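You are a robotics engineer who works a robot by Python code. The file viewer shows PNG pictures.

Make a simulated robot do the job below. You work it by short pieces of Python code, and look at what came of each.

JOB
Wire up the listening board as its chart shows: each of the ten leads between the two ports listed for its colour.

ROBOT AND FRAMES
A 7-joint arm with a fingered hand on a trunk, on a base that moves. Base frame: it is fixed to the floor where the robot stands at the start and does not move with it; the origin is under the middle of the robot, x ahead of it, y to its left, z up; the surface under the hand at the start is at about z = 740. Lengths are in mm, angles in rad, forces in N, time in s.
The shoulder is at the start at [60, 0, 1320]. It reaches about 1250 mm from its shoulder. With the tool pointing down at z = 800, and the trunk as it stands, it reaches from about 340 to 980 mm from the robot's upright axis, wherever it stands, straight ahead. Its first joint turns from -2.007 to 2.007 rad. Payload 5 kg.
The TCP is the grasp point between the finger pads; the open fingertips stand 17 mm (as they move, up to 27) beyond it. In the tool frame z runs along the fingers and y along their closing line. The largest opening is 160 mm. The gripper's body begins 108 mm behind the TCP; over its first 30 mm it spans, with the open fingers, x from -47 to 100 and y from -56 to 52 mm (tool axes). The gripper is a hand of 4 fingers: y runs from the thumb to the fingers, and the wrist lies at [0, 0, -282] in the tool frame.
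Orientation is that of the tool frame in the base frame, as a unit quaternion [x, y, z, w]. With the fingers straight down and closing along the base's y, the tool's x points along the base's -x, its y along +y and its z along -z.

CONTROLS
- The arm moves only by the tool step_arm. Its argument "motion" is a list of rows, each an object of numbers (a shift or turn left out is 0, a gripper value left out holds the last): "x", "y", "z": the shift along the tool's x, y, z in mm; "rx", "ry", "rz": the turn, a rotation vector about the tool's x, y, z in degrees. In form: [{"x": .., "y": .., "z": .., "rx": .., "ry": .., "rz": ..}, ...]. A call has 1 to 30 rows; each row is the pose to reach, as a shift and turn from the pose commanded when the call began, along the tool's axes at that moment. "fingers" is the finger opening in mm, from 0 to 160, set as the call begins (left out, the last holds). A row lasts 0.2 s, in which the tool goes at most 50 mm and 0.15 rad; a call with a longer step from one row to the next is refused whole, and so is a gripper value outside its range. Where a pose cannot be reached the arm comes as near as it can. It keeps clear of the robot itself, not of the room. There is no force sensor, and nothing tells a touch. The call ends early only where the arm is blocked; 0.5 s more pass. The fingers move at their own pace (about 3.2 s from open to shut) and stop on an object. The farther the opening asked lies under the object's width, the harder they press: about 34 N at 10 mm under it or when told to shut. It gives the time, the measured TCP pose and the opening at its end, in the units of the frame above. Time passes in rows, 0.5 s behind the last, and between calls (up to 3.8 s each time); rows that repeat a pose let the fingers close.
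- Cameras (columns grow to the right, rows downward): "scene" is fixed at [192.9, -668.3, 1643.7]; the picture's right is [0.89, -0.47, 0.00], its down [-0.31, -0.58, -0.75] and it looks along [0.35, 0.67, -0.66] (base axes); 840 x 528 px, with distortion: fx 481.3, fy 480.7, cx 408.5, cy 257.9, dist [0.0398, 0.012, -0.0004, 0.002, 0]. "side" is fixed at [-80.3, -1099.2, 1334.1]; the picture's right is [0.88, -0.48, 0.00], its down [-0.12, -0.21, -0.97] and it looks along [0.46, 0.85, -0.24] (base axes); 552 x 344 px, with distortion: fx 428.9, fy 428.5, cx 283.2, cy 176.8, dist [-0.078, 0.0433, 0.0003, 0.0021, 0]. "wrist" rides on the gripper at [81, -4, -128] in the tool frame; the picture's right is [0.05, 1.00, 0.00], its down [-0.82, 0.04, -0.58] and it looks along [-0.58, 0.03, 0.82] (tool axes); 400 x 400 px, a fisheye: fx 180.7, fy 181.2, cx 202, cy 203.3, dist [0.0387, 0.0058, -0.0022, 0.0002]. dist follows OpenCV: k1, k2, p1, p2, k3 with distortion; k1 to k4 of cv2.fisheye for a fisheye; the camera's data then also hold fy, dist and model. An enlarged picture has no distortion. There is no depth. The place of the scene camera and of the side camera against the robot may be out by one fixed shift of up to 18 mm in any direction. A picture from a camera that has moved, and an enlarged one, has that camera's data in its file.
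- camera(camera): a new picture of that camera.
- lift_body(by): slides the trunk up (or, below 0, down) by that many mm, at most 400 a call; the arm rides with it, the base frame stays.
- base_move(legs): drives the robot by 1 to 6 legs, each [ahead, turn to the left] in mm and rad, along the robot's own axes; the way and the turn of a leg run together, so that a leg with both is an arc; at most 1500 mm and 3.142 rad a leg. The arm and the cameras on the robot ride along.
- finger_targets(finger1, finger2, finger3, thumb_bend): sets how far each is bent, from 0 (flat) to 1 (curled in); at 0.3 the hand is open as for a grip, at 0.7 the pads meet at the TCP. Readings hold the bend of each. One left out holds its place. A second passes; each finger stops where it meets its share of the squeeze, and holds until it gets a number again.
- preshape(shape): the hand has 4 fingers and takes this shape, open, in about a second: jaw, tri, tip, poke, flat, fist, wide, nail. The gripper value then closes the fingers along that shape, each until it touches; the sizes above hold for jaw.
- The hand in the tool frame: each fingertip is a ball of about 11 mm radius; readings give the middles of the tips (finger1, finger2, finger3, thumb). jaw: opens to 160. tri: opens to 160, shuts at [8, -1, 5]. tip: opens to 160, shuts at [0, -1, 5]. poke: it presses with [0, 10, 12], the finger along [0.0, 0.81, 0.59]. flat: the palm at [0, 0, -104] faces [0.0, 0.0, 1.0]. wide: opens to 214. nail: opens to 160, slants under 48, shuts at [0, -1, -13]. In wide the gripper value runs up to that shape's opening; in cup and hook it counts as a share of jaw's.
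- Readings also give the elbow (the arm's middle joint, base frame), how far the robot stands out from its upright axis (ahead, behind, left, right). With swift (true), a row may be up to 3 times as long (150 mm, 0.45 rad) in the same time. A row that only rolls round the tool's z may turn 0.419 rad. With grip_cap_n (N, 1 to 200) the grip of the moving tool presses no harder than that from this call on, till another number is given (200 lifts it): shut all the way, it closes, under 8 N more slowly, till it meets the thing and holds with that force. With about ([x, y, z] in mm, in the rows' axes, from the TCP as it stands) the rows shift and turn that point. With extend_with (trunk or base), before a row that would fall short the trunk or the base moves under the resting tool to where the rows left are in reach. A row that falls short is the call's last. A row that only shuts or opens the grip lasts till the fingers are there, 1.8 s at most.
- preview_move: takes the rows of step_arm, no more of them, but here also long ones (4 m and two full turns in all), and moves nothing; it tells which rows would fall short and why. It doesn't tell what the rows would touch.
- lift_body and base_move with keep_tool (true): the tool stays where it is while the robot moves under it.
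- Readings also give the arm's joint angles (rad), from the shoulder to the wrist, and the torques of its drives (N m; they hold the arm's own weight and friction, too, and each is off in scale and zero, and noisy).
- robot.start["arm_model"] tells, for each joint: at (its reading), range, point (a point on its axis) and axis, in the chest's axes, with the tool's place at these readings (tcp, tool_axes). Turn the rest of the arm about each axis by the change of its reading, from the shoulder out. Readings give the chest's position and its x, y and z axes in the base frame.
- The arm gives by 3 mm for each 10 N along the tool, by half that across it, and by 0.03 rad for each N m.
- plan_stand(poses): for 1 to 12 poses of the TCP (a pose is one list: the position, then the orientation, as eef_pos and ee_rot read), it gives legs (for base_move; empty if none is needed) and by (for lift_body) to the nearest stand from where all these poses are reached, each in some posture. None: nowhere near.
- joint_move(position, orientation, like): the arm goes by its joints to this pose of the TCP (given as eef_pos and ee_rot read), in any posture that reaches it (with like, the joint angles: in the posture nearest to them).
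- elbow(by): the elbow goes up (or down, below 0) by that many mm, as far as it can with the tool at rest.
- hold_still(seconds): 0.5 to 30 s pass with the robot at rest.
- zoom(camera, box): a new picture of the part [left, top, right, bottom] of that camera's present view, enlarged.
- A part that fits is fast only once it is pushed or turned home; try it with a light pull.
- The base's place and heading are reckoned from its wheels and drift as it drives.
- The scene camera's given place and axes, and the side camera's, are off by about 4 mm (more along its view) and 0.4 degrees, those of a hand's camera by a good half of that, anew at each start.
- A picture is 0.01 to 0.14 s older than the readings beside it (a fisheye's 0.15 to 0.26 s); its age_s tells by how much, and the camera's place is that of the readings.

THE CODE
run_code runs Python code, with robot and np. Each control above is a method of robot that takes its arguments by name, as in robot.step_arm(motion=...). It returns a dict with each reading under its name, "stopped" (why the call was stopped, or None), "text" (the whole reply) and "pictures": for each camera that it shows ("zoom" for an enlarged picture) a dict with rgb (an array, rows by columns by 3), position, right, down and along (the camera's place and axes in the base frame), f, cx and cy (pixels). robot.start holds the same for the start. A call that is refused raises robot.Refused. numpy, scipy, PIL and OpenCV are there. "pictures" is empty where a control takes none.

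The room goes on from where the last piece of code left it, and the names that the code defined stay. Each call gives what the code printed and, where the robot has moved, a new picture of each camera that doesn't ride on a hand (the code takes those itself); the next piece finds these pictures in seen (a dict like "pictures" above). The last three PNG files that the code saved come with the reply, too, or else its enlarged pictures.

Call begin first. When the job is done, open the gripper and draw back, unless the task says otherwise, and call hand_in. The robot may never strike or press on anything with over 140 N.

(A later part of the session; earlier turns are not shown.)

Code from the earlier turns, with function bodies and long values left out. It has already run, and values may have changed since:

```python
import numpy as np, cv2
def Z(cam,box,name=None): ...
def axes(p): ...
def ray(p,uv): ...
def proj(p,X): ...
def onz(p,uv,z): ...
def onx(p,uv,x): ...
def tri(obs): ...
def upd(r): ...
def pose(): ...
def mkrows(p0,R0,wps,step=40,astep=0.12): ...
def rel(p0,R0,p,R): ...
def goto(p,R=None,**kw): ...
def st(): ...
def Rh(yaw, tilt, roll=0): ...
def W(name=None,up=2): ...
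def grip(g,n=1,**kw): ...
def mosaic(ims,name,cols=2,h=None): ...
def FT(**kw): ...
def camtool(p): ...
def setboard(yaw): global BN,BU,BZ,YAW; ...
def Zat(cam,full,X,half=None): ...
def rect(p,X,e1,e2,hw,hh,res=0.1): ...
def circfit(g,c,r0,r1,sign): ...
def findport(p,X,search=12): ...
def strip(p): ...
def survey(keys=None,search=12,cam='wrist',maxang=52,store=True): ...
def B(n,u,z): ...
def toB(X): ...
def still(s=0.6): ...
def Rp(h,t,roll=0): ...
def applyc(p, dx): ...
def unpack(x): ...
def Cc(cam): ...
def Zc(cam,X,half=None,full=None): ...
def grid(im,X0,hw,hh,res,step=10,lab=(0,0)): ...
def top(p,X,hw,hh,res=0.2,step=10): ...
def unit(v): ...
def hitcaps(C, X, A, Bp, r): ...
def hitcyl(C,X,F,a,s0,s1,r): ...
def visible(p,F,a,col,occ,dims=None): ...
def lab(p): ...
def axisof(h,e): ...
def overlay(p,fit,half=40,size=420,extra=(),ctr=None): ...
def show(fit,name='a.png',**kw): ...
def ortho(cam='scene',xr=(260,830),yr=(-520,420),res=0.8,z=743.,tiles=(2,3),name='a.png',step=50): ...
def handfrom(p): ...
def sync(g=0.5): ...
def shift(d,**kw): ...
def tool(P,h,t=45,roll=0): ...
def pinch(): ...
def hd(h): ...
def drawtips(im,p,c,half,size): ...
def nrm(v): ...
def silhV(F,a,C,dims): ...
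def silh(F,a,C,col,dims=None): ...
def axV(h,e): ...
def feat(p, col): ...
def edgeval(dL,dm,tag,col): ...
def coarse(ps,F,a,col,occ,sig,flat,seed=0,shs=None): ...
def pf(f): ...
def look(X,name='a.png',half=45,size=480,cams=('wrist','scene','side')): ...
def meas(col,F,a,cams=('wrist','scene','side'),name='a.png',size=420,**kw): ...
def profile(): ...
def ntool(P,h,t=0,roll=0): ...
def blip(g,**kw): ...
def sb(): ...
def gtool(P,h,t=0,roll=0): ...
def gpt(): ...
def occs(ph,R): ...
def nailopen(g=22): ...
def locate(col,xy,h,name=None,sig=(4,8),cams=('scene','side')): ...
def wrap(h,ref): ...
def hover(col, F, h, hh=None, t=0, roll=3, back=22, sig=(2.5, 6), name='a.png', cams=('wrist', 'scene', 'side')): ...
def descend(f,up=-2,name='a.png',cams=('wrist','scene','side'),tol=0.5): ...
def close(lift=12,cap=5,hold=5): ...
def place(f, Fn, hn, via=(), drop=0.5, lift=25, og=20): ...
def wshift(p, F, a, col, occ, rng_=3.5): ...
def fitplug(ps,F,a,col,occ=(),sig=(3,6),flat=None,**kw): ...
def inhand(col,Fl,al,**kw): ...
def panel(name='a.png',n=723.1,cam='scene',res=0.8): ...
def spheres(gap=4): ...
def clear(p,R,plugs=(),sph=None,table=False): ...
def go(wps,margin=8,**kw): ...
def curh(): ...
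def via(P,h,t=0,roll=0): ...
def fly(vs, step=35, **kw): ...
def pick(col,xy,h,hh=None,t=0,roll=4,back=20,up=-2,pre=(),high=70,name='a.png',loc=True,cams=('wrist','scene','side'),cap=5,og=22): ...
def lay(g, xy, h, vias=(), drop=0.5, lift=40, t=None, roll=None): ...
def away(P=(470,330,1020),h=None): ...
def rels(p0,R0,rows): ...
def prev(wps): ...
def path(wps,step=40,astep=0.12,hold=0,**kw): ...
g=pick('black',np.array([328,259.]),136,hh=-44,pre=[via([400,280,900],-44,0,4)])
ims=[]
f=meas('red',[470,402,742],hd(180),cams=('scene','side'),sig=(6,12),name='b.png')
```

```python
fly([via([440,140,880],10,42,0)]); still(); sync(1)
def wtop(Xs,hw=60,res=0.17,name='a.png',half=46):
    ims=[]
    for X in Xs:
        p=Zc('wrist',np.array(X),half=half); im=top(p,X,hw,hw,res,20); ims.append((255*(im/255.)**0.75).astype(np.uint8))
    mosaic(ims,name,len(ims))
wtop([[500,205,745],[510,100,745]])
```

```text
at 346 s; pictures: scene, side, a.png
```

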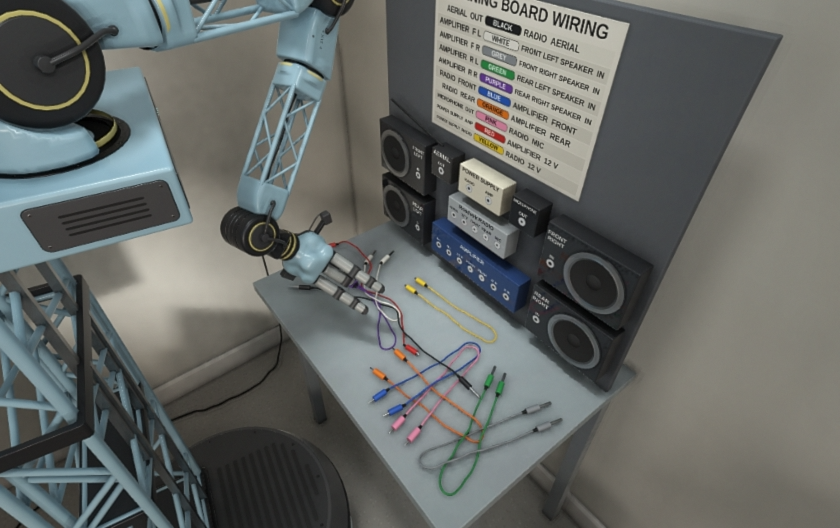

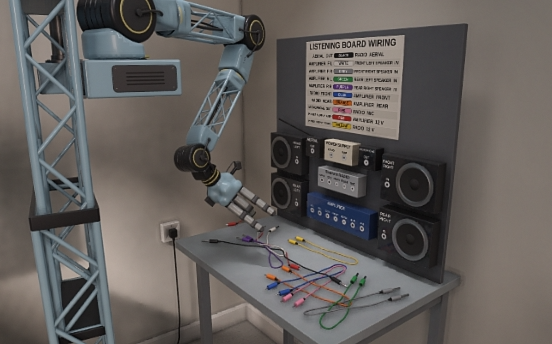

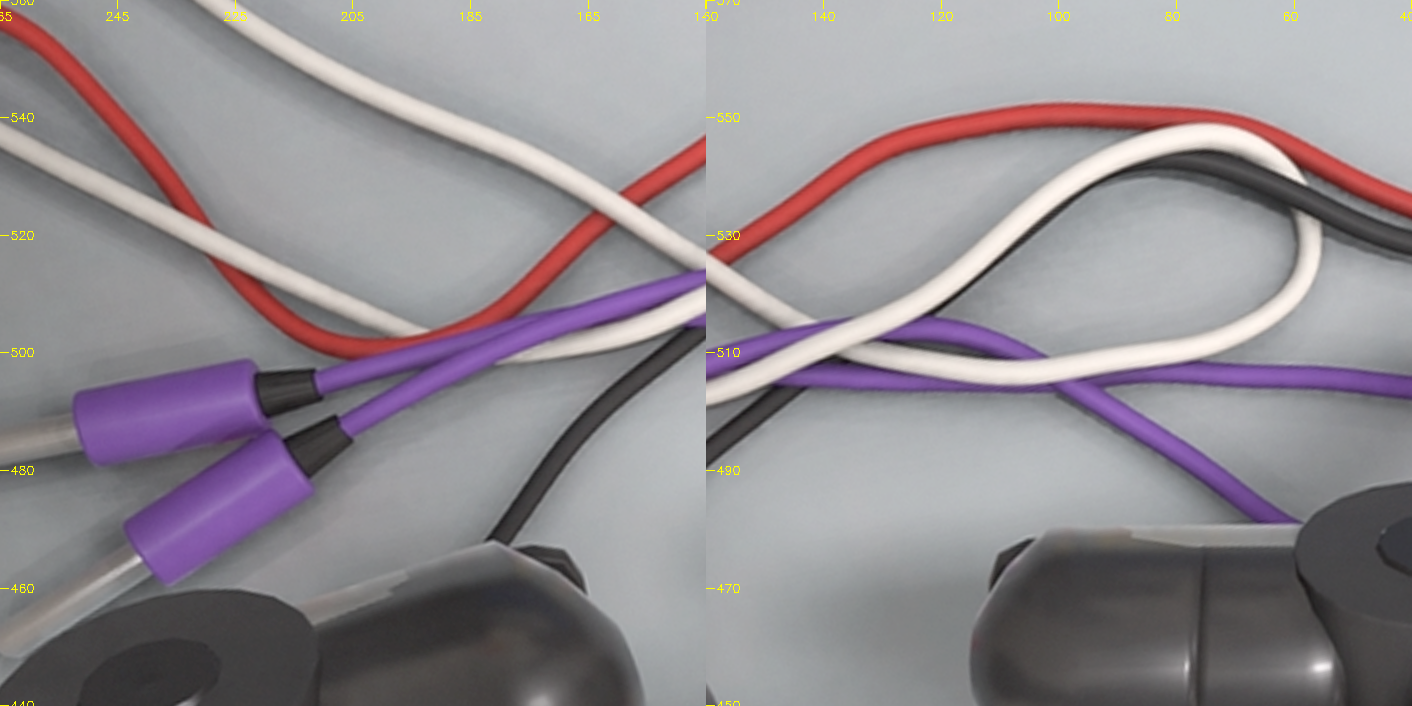

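```python
fly([via([450,100,950],10,10,0)])
g=pick('red',np.array([472,402.]),184,pre=[via([470,330,900],120,0,4)],name=None)
lay(g,np.array([400,342.]),195,vias=[([490,395,775],184),([440,355,775],192)])
away((470,400,1020),100); ortho(xr=(260,720),yr=(-260,450),res=0.8,tiles=(2,3));
```

```text
red F [472.95 405.1  746.06] h 173.5 e -0.0 q ['44/66', '25/72'] sh [] sd [0.17 0.22 0.1  0.72 0.17]
red F [473.03 405.14 746.06] h 173.3 e -0.0 q ['47/72', '37/47', '25/61'] sh [1.49 0.52 0.43] sd [0.19 0.22 0.09 0.33 0.16]
 dz 4 err [ 1.15 -0.87 -0.69] q ['50/72', '37/47', '19/46'] tq [-43.01, 1.94, -1.98]
 dz 0 err [-0.31  0.38  0.83] q ['52/72', '37/45', '15/44'] tq [-42.35, 3.2, -2.19]
 dz 0 err [-1.51 -0.44  0.83] q ['51/72', '34/45', '19/43'] tq [-42.82, 1.75, -1.65]
363.1 fingers gap 115.1 [0.16, 0.74, 0.11, 0.58] [[29.4, 108.1, -2.0], [0.8, 11.0, -11.5], [-30.1, 113.5, -6.9], [0.2, -18.3, -14.2]]
inhand: back 19.4 deep 2.0 lat -1.3 tilt -0.9 yaw 0.0 F [473.36 401.99 757.94] q ['45/50', '33/43', '14/42'] sh [0.81 0.48 0.21]
at 374 s; pictures: scene, side, a.png
```

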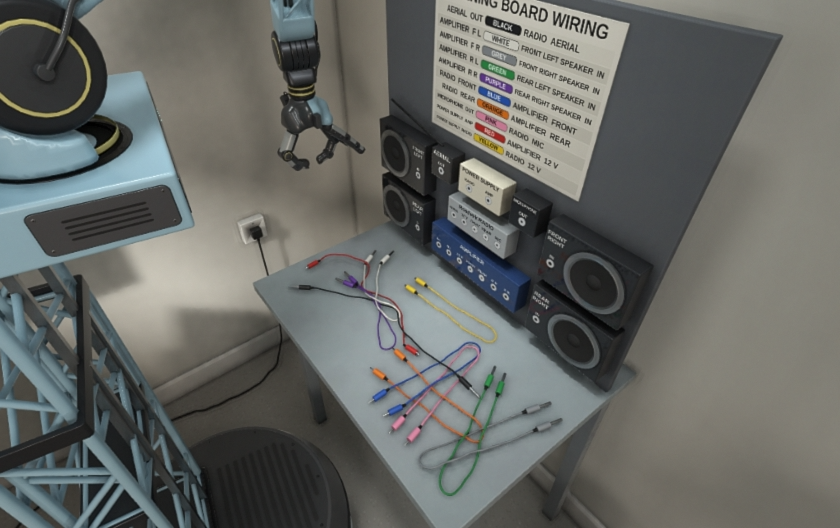

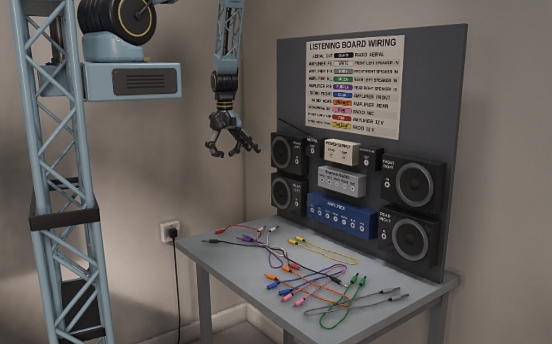

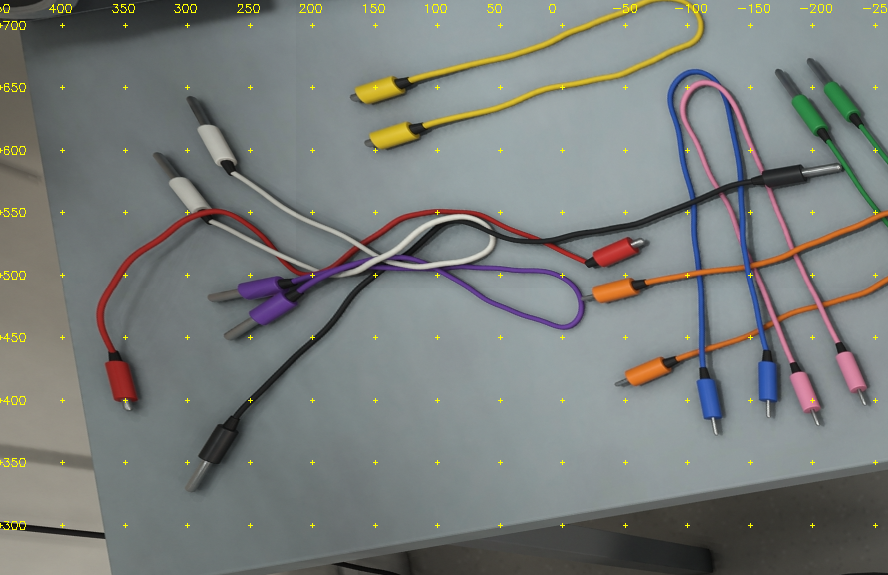

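```python
g=pick('black',np.array([583,-192.]),-98,hh=82,pre=[via([500,-100,950],82,0,4)],name='b.png')
lay(g,np.array([625,215.]),-98+175,vias=[([590,-150,790],-98),([600,-60,820],-70),([605,40,830],-10),([610,130,810],50)])
away((470,400,1020),150); ortho(xr=(260,720),yr=(-260,450),res=0.8,tiles=(2,3));
```

```text
black F [ 580.86 -193.74  746.05] h -80.7 e -0.0 q ['59/72', '17/72'] sh [] sd [0.11 0.2  0.1  0.35 0.17]
black F [ 581.01 -193.97  746.05] h -78.8 e -0.0 q ['53/66', '28/55', '16/68'] sh [-0.19  0.48 -0.35] sd [0.17 0.31 0.1  0.23 0.17]
 dz 4 err [-0.39  1.63  0.37] q ['56/66', '30/58', '19/55'] tq [-38.6, -8.89, 1.32]
 dz 0 err [-0.24 -0.65 -1.47] q ['58/66', '34/62', '14/55'] tq [-39.56, -9.64, 0.42]
 dz 0 err [0.17 1.1  0.58] q ['56/66', '35/59', '19/57'] tq [-38.63, -8.62, 0.76]
388.3 fingers gap 121.7 [0.09, 0.74, 0.15, 0.59] [[30.6, 115.7, -7.4], [0.4, 10.9, -12.0], [-30.4, 109.0, -3.1], [-0.2, -17.1, -13.9]]
inhand: back 21.1 deep 1.5 lat -0.9 tilt 1.6 yaw -0.1 F [ 581.51 -194.19  757.13] q ['36/40', '41/48', '44/48'] sh [ 0.33 -0.42  0.55]
Traceback (most recent call last):
  File "code47", line 3, in <module>
    lay(g,np.array([625,215.]),-98+175,vias=[([590,-150,790],-98),([600,-60,820],-70),([605,40,830],-10),([610,130,810],50)])
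    ~~~^^^^^^^^^^^^^^^^^^^^^^^^^^^^^^^^^^^^^^^^^^^^^^^^^^^^^^^^^^^^^^^^^^^^^^^^^^^^^^^^^^^^^^^^^^^^^^^^^^^^^^^^^^^^^^^^^^^^^^
  File "code37", line 67, in lay
    fly([(P,g['hh']+hv-g['ph'],t0,r0) for P,hv in vias]+[(G+[0,0,15],hh,t,roll)],step=25); still(); sync(1)
    ~~~^^^^^^^^^^^^^^^^^^^^^^^^^^^^^^^^^^^^^^^^^^^^^^^^^^^^^^^^^^^^^^^^^^^^^^^^^^^^^^^^^^
  File "code37", line 45, in fly
    r=go(wps,step=step,**kw); S['h']=h0; S['tr']=(t0,r0); return r
  File "code37", line 29, in go
    if c[0]<margin and c[0]<clear(*S['cmd'],DONE)[0]-0.5: raise RuntimeError('too near the board: %.1f %s'%c)
                                                          ^^^^^^^^^^^^^^^^^^^^^^^^^^^^^^^^^^^^^^^^^^^^^^^^^^^
RuntimeError: too near the board: -14.8 wrist
at 389 s; pictures: scene, side, b.png
```

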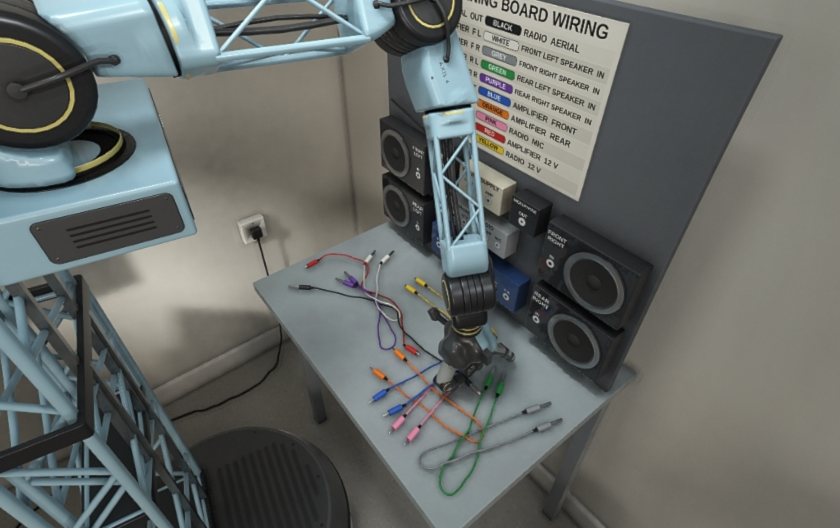

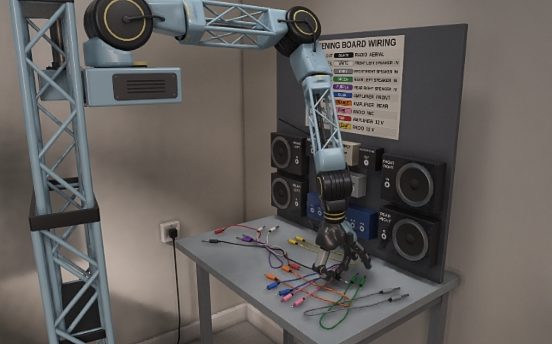

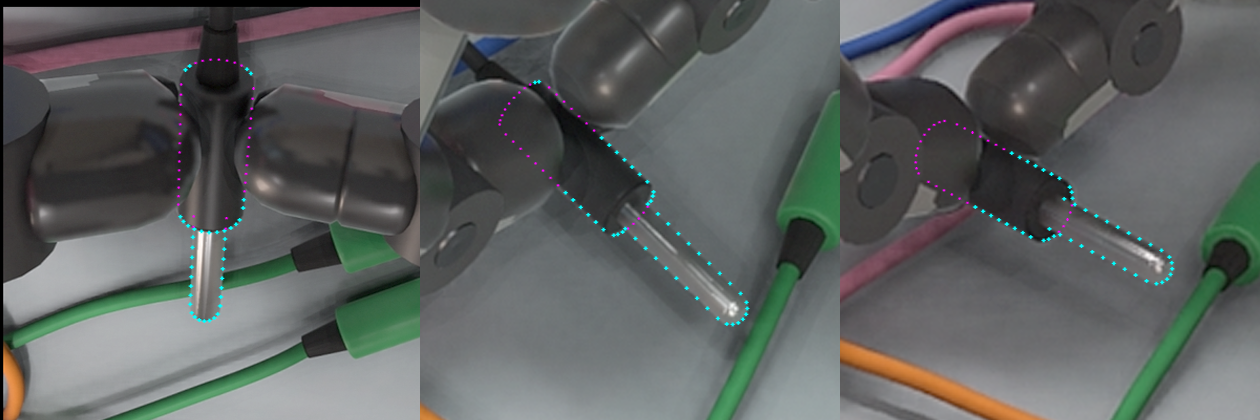

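```python
lay(g,np.array([600,212.]),80,vias=[([590,-150,790],-79),([600,-60,820],-60),([600,40,830],-10),([590,130,810],50)],roll=0)
away((470,400,1020),150); ortho(xr=(260,720),yr=(-260,450),res=0.8,tiles=(2,3));
```

```text
Traceback (most recent call last):
  File "code48", line 2, in <module>
    lay(g,np.array([600,212.]),80,vias=[([590,-150,790],-79),([600,-60,820],-60),([600,40,830],-10),([590,130,810],50)],roll=0)
    ~~~^^^^^^^^^^^^^^^^^^^^^^^^^^^^^^^^^^^^^^^^^^^^^^^^^^^^^^^^^^^^^^^^^^^^^^^^^^^^^^^^^^^^^^^^^^^^^^^^^^^^^^^^^^^^^^^^^^^^^^^^
  File "code37", line 67, in lay
    fly([(P,g['hh']+hv-g['ph'],t0,r0) for P,hv in vias]+[(G+[0,0,15],hh,t,roll)],step=25); still(); sync(1)
    ~~~^^^^^^^^^^^^^^^^^^^^^^^^^^^^^^^^^^^^^^^^^^^^^^^^^^^^^^^^^^^^^^^^^^^^^^^^^^^^^^^^^^
  File "code37", line 45, in fly
    r=go(wps,step=step,**kw); S['h']=h0; S['tr']=(t0,r0); return r
  File "code37", line 29, in go
    if c[0]<margin and c[0]<clear(*S['cmd'],DONE)[0]-0.5: raise RuntimeError('too near the board: %.1f %s'%c)
                                                          ^^^^^^^^^^^^^^^^^^^^^^^^^^^^^^^^^^^^^^^^^^^^^^^^^^^
RuntimeError: too near the board: 4.0 f3
at 389 s; pictures: none, as the robot has not moved
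```

```python
lay(g,np.array([600,212.]),80,vias=[([585,-150,790],-79),([580,-60,820],-60),([590,40,830],-10),([590,130,810],50)],roll=0)
away((470,400,1020),150); ortho(xr=(260,720),yr=(-260,450),res=0.8,tiles=(2,3));
```

```text
at 407 s; pictures: scene, side, a.png
```

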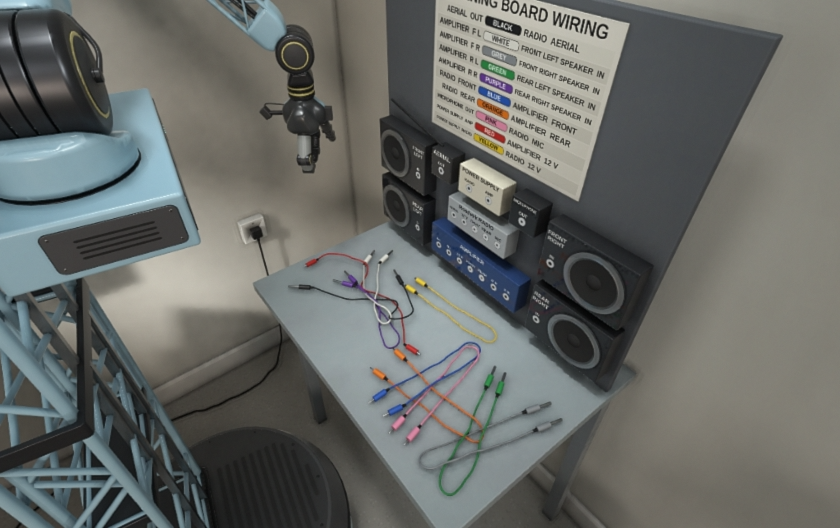

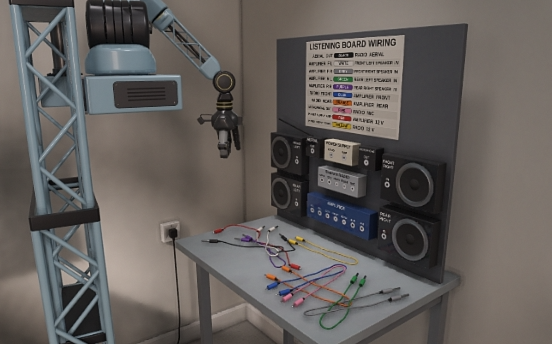

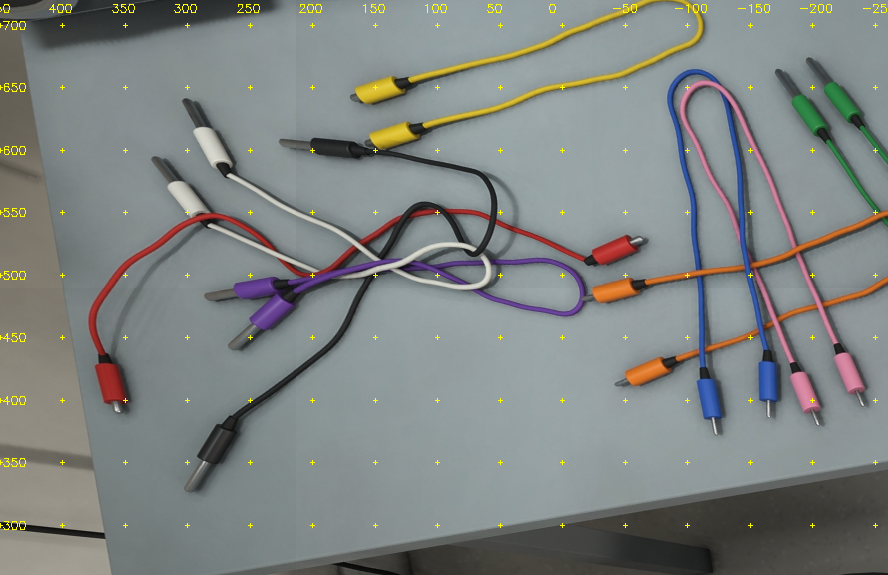

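```python
g=pick('purple',np.array([462,246.]),133,back=-15,up=-1.5,og=16,pre=[via([440,280,900],133,0,4)])
```

```text
purple F [460.21 240.47 746.06] h 131.5 e 0.0 q ['48/70', '50/65'] sh [] sd [0.12 0.2  0.09 0.49 0.16]
purple F [460.02 240.17 746.06] h 131.3 e -0.0 q ['62/72', '40/54', '35/66'] sh [ 0.39  1.28 -0.71] sd [0.13 0.21 0.09 0.18 0.16]
 dz 4 err [ 1.    1.89 -0.28] q ['60/62', '36/51', '31/48'] tq [-35.15, -11.29, 4.72]
 dz 0 err [-1.27  0.46  0.31] q ['64/72', '37/53', '34/49'] tq [-35.19, -11.48, 3.79]
 dz 0 err [-0.06 -0.01 -0.46] q ['68/72', '37/53', '31/49'] tq [-36.01, -11.04, 5.2]
419.8 fingers gap 112.3 [0.14, 0.75, 0.14, 0.85] [[29.6, 109.7, -3.1], [0.2, 8.8, -12.5], [-30.2, 111.2, -2.6], [-0.7, -12.4, -14.2]]
inhand: back -15.0 deep 2.5 lat -0.5 tilt -0.0 yaw 0.1 F [459.5  239.75 757.08] q ['35/42', '31/46', '21/46'] sh [ 0.39  0.58 -0.07]
at 420 s; pictures: scene, side, a.png
```

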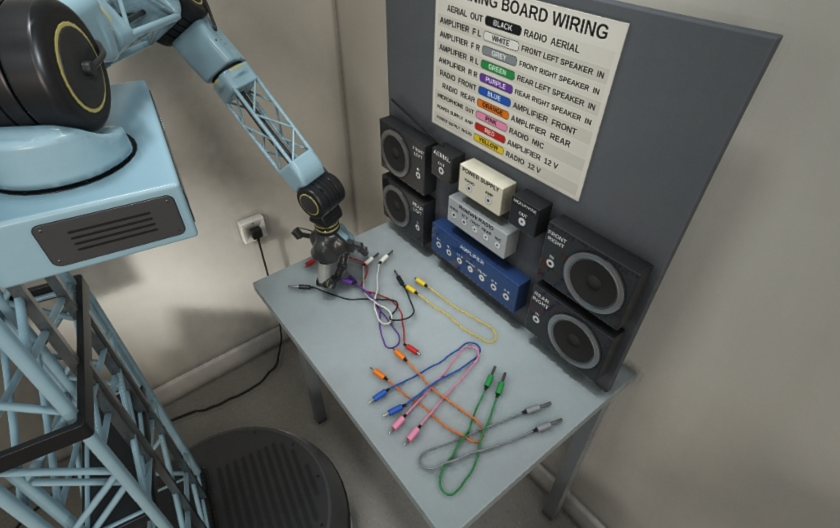

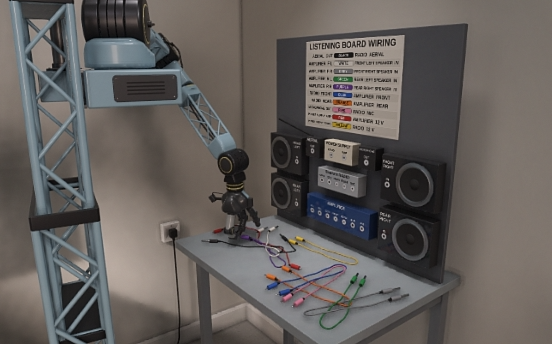

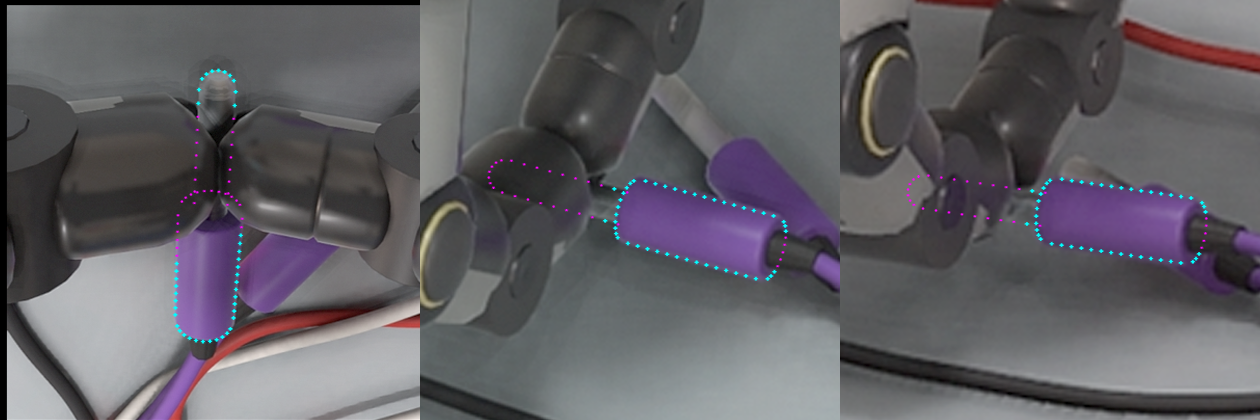

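```python
st()
fly([via([395,215,778],150,0,4),via([350,125,785],180,0,4),via([355,30,805],205,0,4),via([390,-45,830],225,0,4)],step=20); still(); sync(1); sb()
wide=lambda X,half=130,name='a.png',size=560,cams=('scene','side'): look(np.array(X,float),name,half=half,size=size,cams=cams)
wide([470,90,760],cams=('scene','wrist'),half=150,size=640);
```

```text
t 420.4 p [450.8, 253.5, 753.4] gap 113.5 bend [0.13, 0.75, 0.13, 0.85] tips [[29.8, 110.7, -3.7], [0.2, 8.8, -12.5], [-29.8, 112.0, -4.9], [-0.7, -12.4, -14.2]] q [-1.223, 1.604, -0.595, 1.953, -0.923, -0.73, 1.346] elbow [251.2, 460.7, 1395.4]
426.6 fingers gap 113.5 [0.13, 0.75, 0.13, 0.85] [[29.8, 110.7, -3.7], [0.2, 8.8, -12.5], [-29.8, 112.0, -4.9], [-0.7, -12.4, -14.2]]
at 427 s; pictures: scene, side, a.png
```

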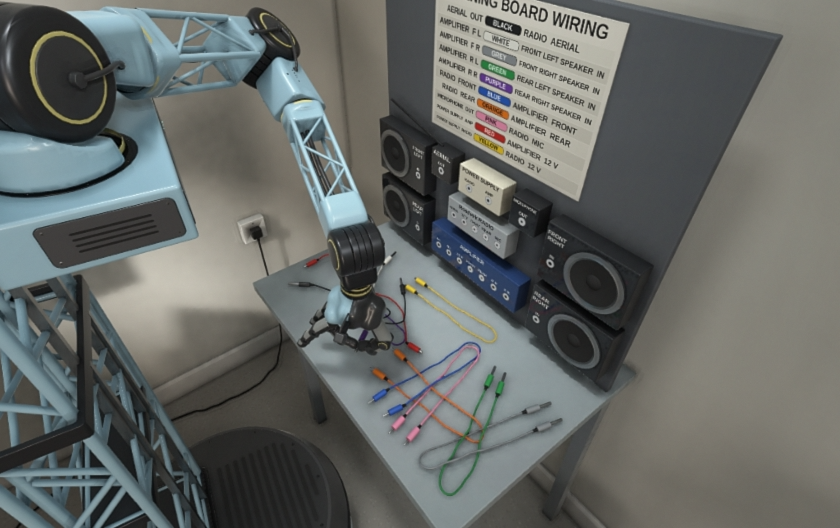

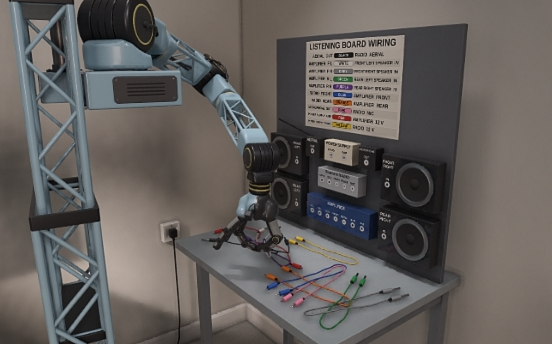

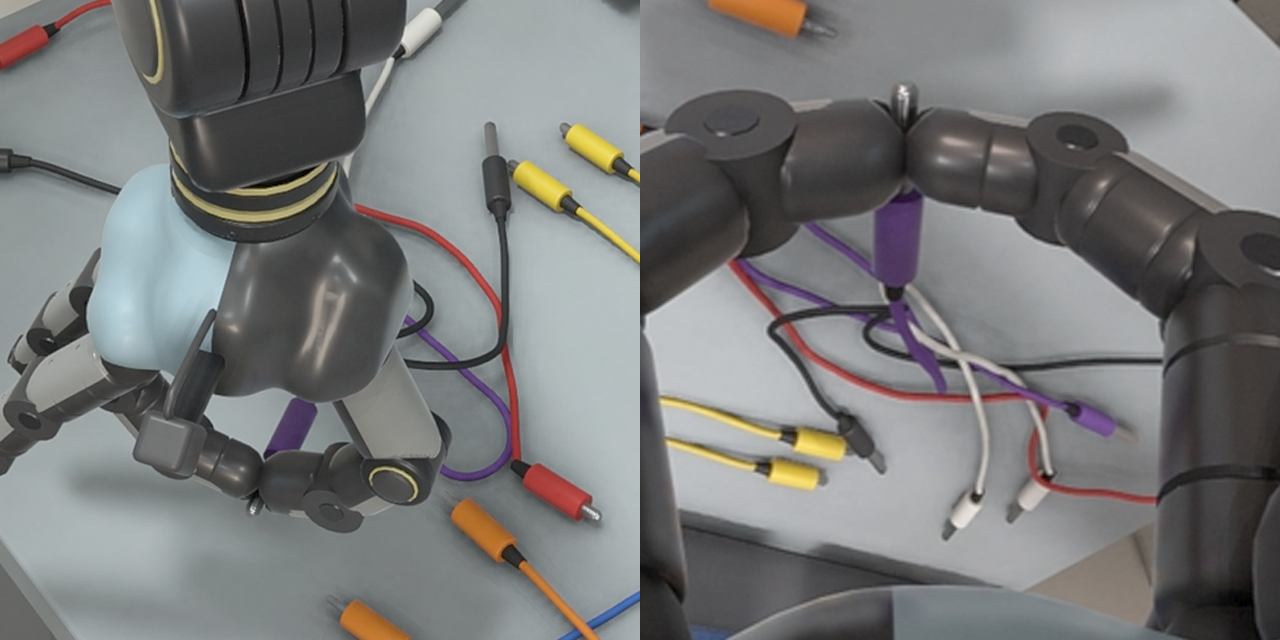

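```python
fly([via([420,-110,840],240,0,4),via([450,-170,850],250,0,4)],step=15); still(); sync(1); sb()
wide([480,70,760],cams=('scene','side','wrist'),half=150,size=560);
```

```text
430.4 fingers gap 113.5 [0.13, 0.75, 0.13, 0.85] [[29.8, 110.7, -3.7], [-0.7, 9.6, -11.1], [-29.8, 112.0, -4.9], [-0.7, -12.4, -14.2]]
at 431 s; pictures: scene, side, a.png
```

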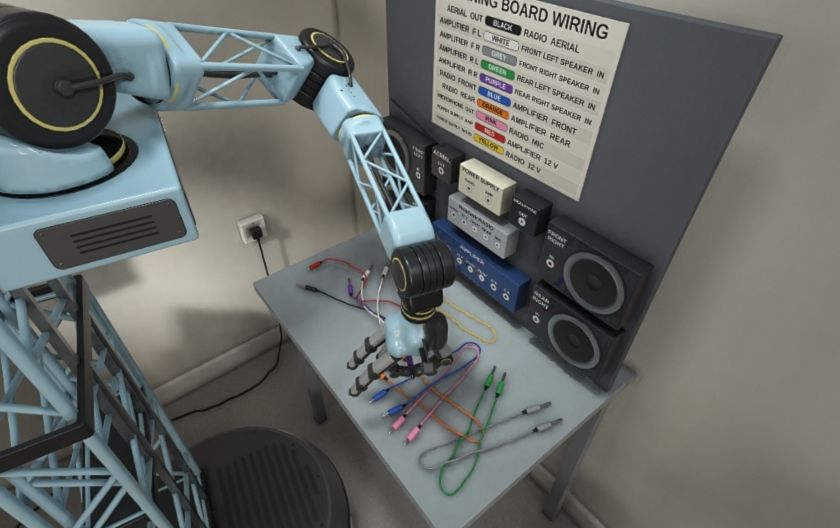

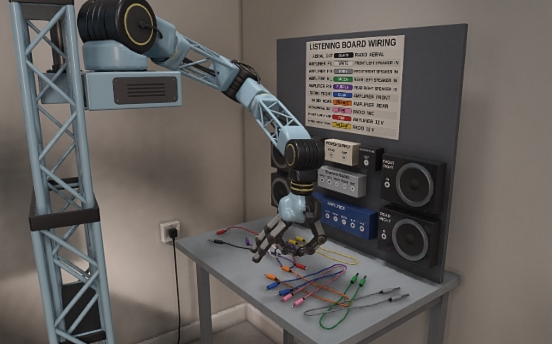

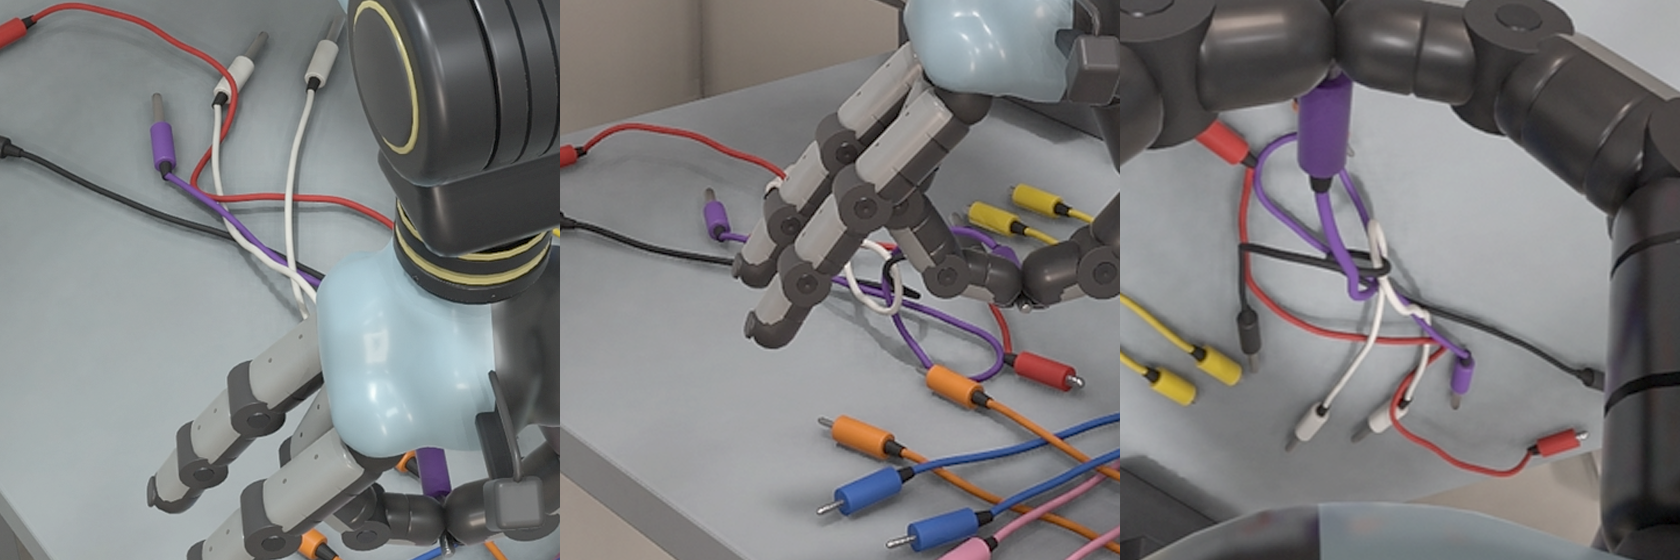

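```python
fly([via([380,-130,870],240,0,4),via([320,-110,890],230,0,4)],step=15); still(); sync(1); sb()
wide([460,40,770],cams=('scene','side','wrist'),half=150,size=560);
```

```text
435.8 fingers gap 113.5 [0.13, 0.75, 0.13, 0.85] [[29.8, 110.7, -3.7], [-0.7, 9.6, -11.1], [-29.8, 112.0, -4.9], [-0.7, -12.4, -14.2]]
at 437 s; pictures: scene, side, a.png
```

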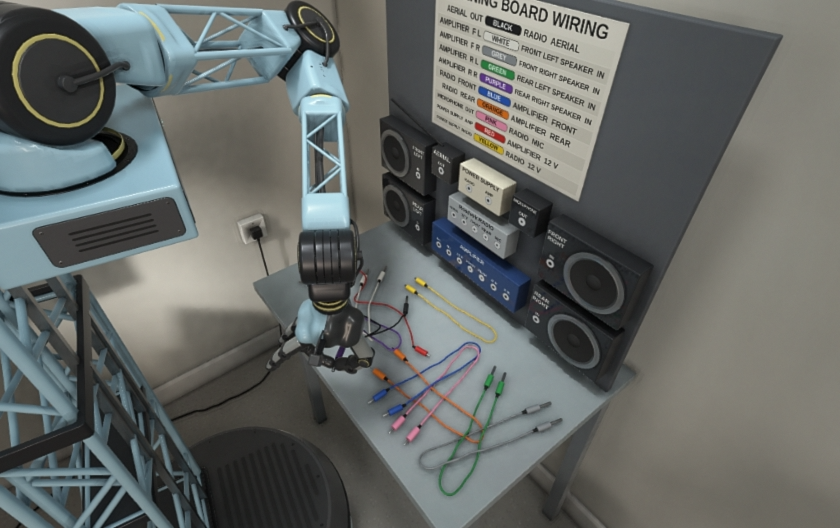

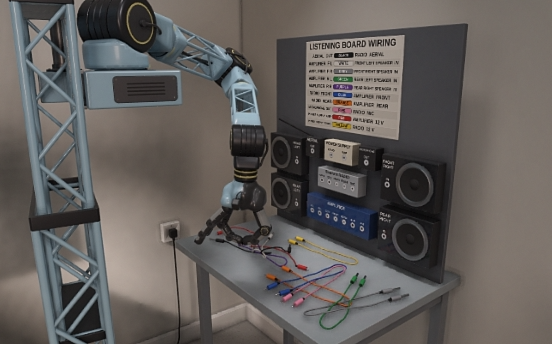

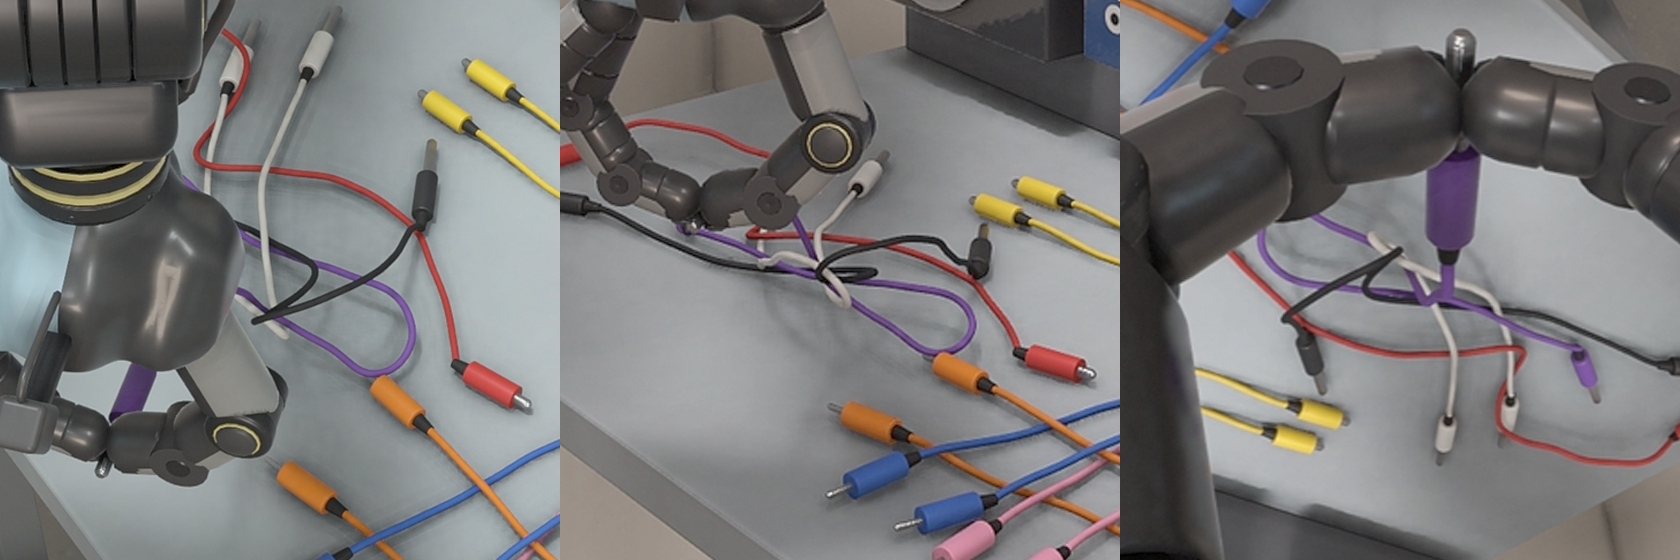

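```python
fly([via([380,-130,960],240,0,4),via([440,-230,920],255,0,4)],step=15); still(); sync(1); sb()
wide([470,30,780],cams=('scene','side','wrist'),half=160,size=560);
```

```text
442.3 fingers gap 113.5 [0.13, 0.75, 0.13, 0.85] [[29.8, 110.7, -3.7], [-0.7, 9.6, -11.1], [-29.8, 112.0, -4.9], [-0.7, -12.4, -14.2]]
at 443 s; pictures: scene, side, a.png
```

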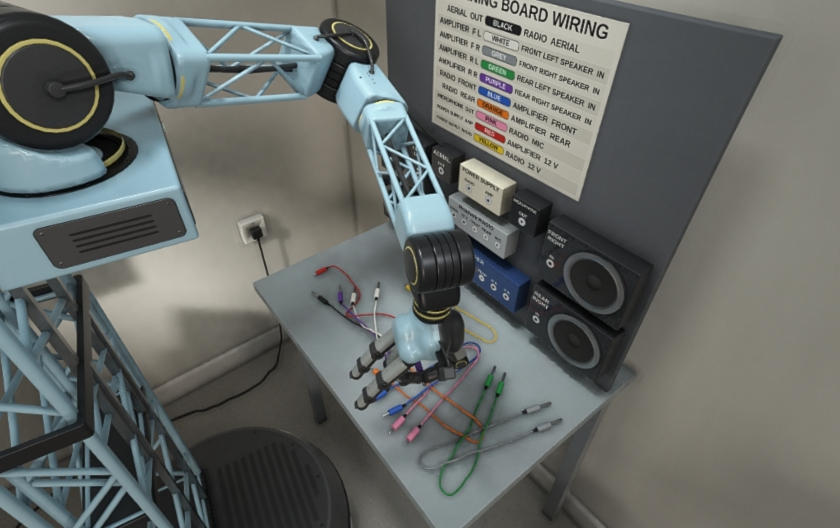

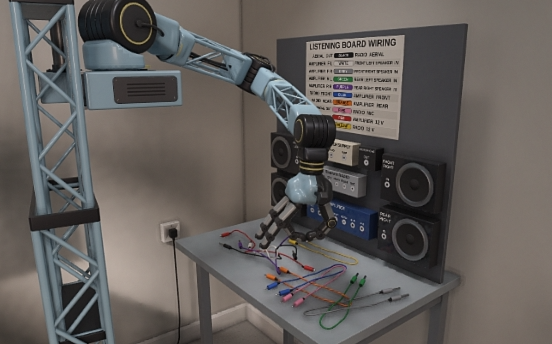

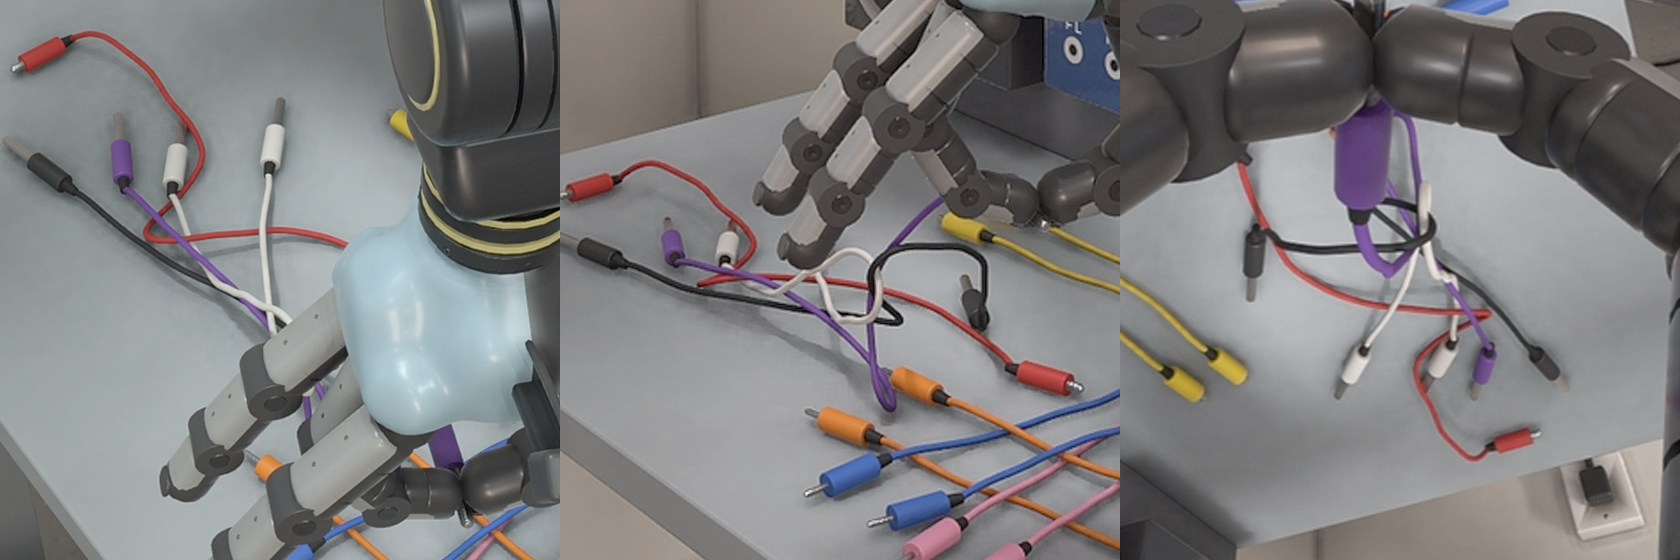

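```python
fly([via([390,-120,940],230,0,4),via([370,20,950],170,0,4),via([390,140,1000],120,0,4),via([400,170,1060],110,0,4)],step=18); still(); sync(1); sb()
wide([450,60,830],cams=('scene','side'),half=190,size=700);
```

```text
454.5 fingers gap 113.4 [0.13, 0.75, 0.13, 0.85] [[29.8, 110.7, -3.7], [-0.7, 9.6, -11.1], [-29.8, 112.0, -4.9], [-0.7, -12.4, -14.2]]
at 455 s; pictures: scene, side, a.png
```

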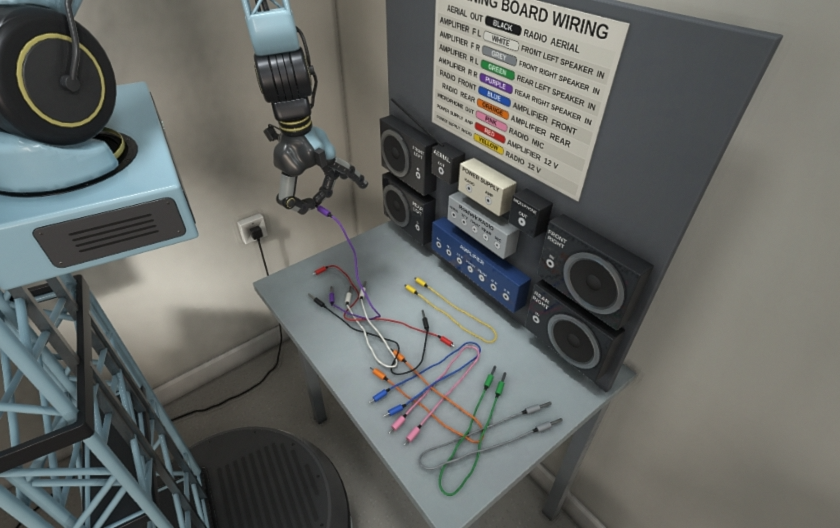

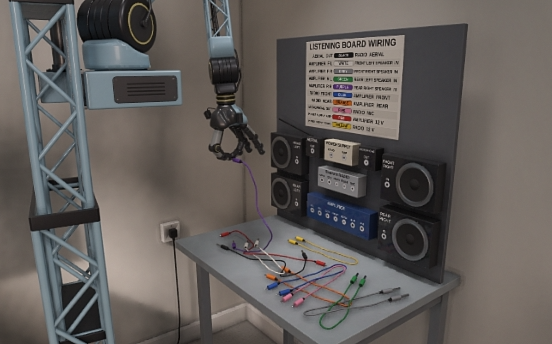

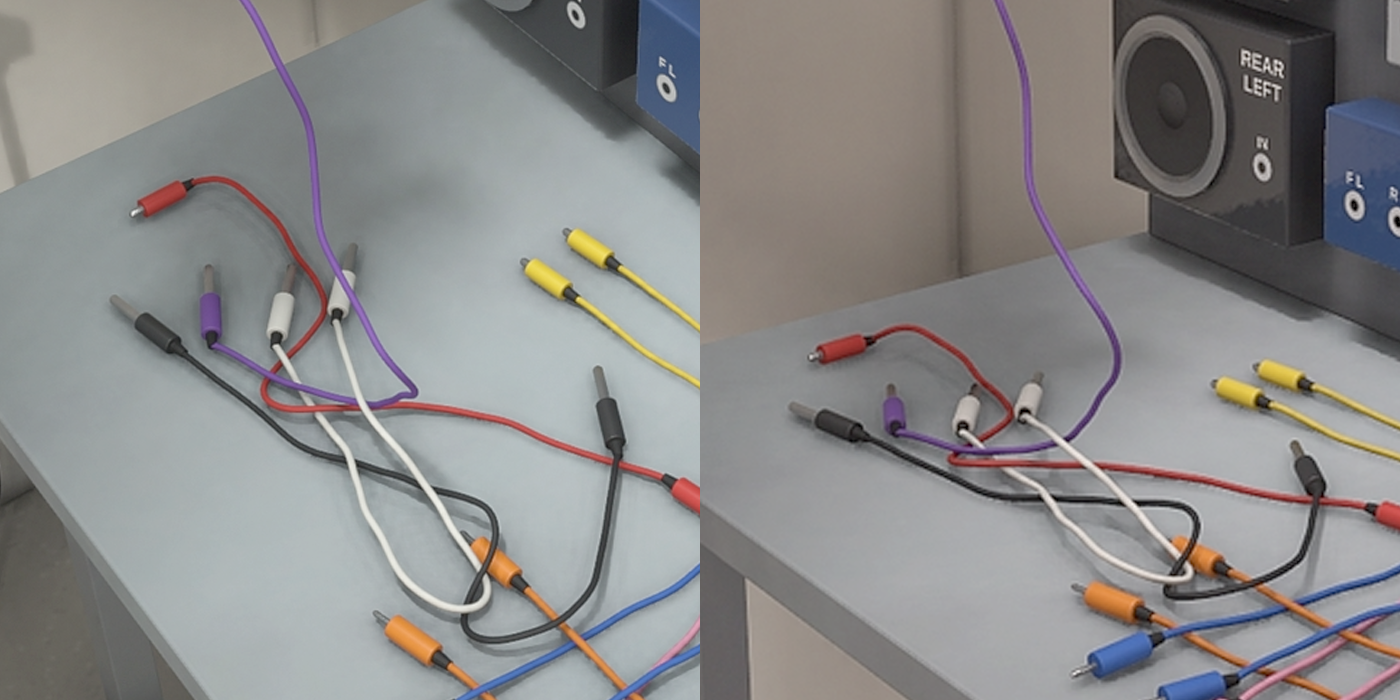

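```python
fly([via([470,240,1100],110,0,4),via([500,270,1170],110,0,4)],step=12); still(); sync(1); sb()
wide([480,170,830],cams=('scene','side'),half=170,size=600);
```

```text
460.4 fingers gap 113.4 [0.13, 0.75, 0.13, 0.85] [[29.8, 110.7, -3.7], [-0.7, 9.6, -11.1], [-29.8, 112.0, -4.9], [-0.7, -12.4, -14.2]]
at 460 s; pictures: scene, side, a.png
```

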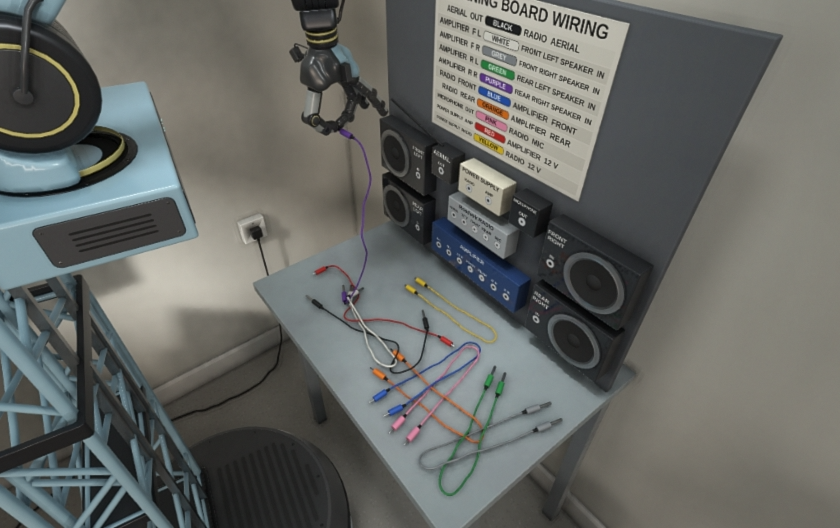

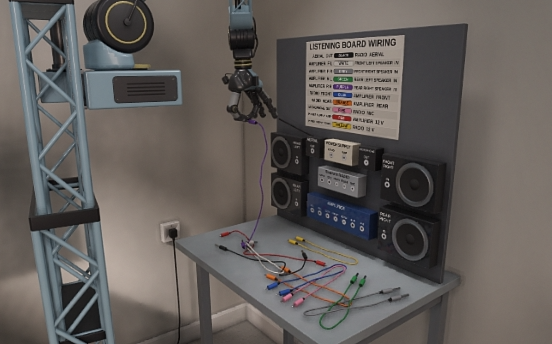

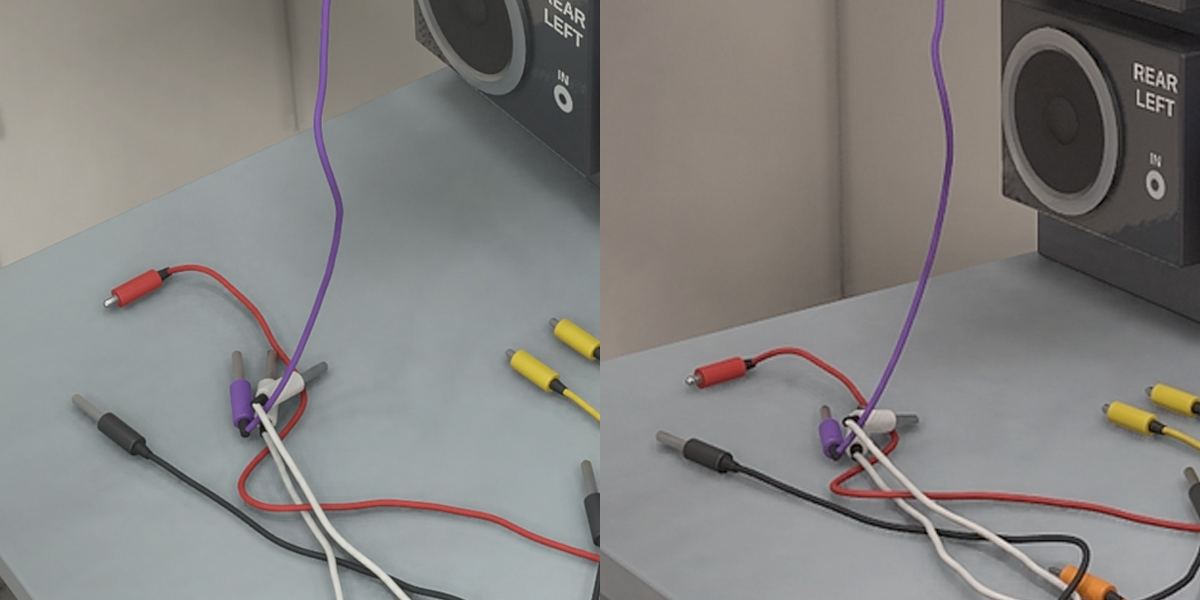

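```python
ims=[]
for P in ([520,240,1210],[520,220,1260],[510,210,1310]):
    fly([via(P,110,0,4)],step=10); still(); ims+=look(np.array([480,190,790.]),None,half=110,size=450,cams=('side',))
mosaic(ims,'a.png',3); sync(1); sb()
```

```text
468.0 fingers gap 113.6 [0.13, 0.75, 0.13, 0.85] [[29.8, 110.7, -3.7], [-0.7, 9.6, -11.1], [-29.8, 112.0, -4.9], [-0.7, -12.4, -14.2]]
at 468 s; pictures: scene, side, a.png
```

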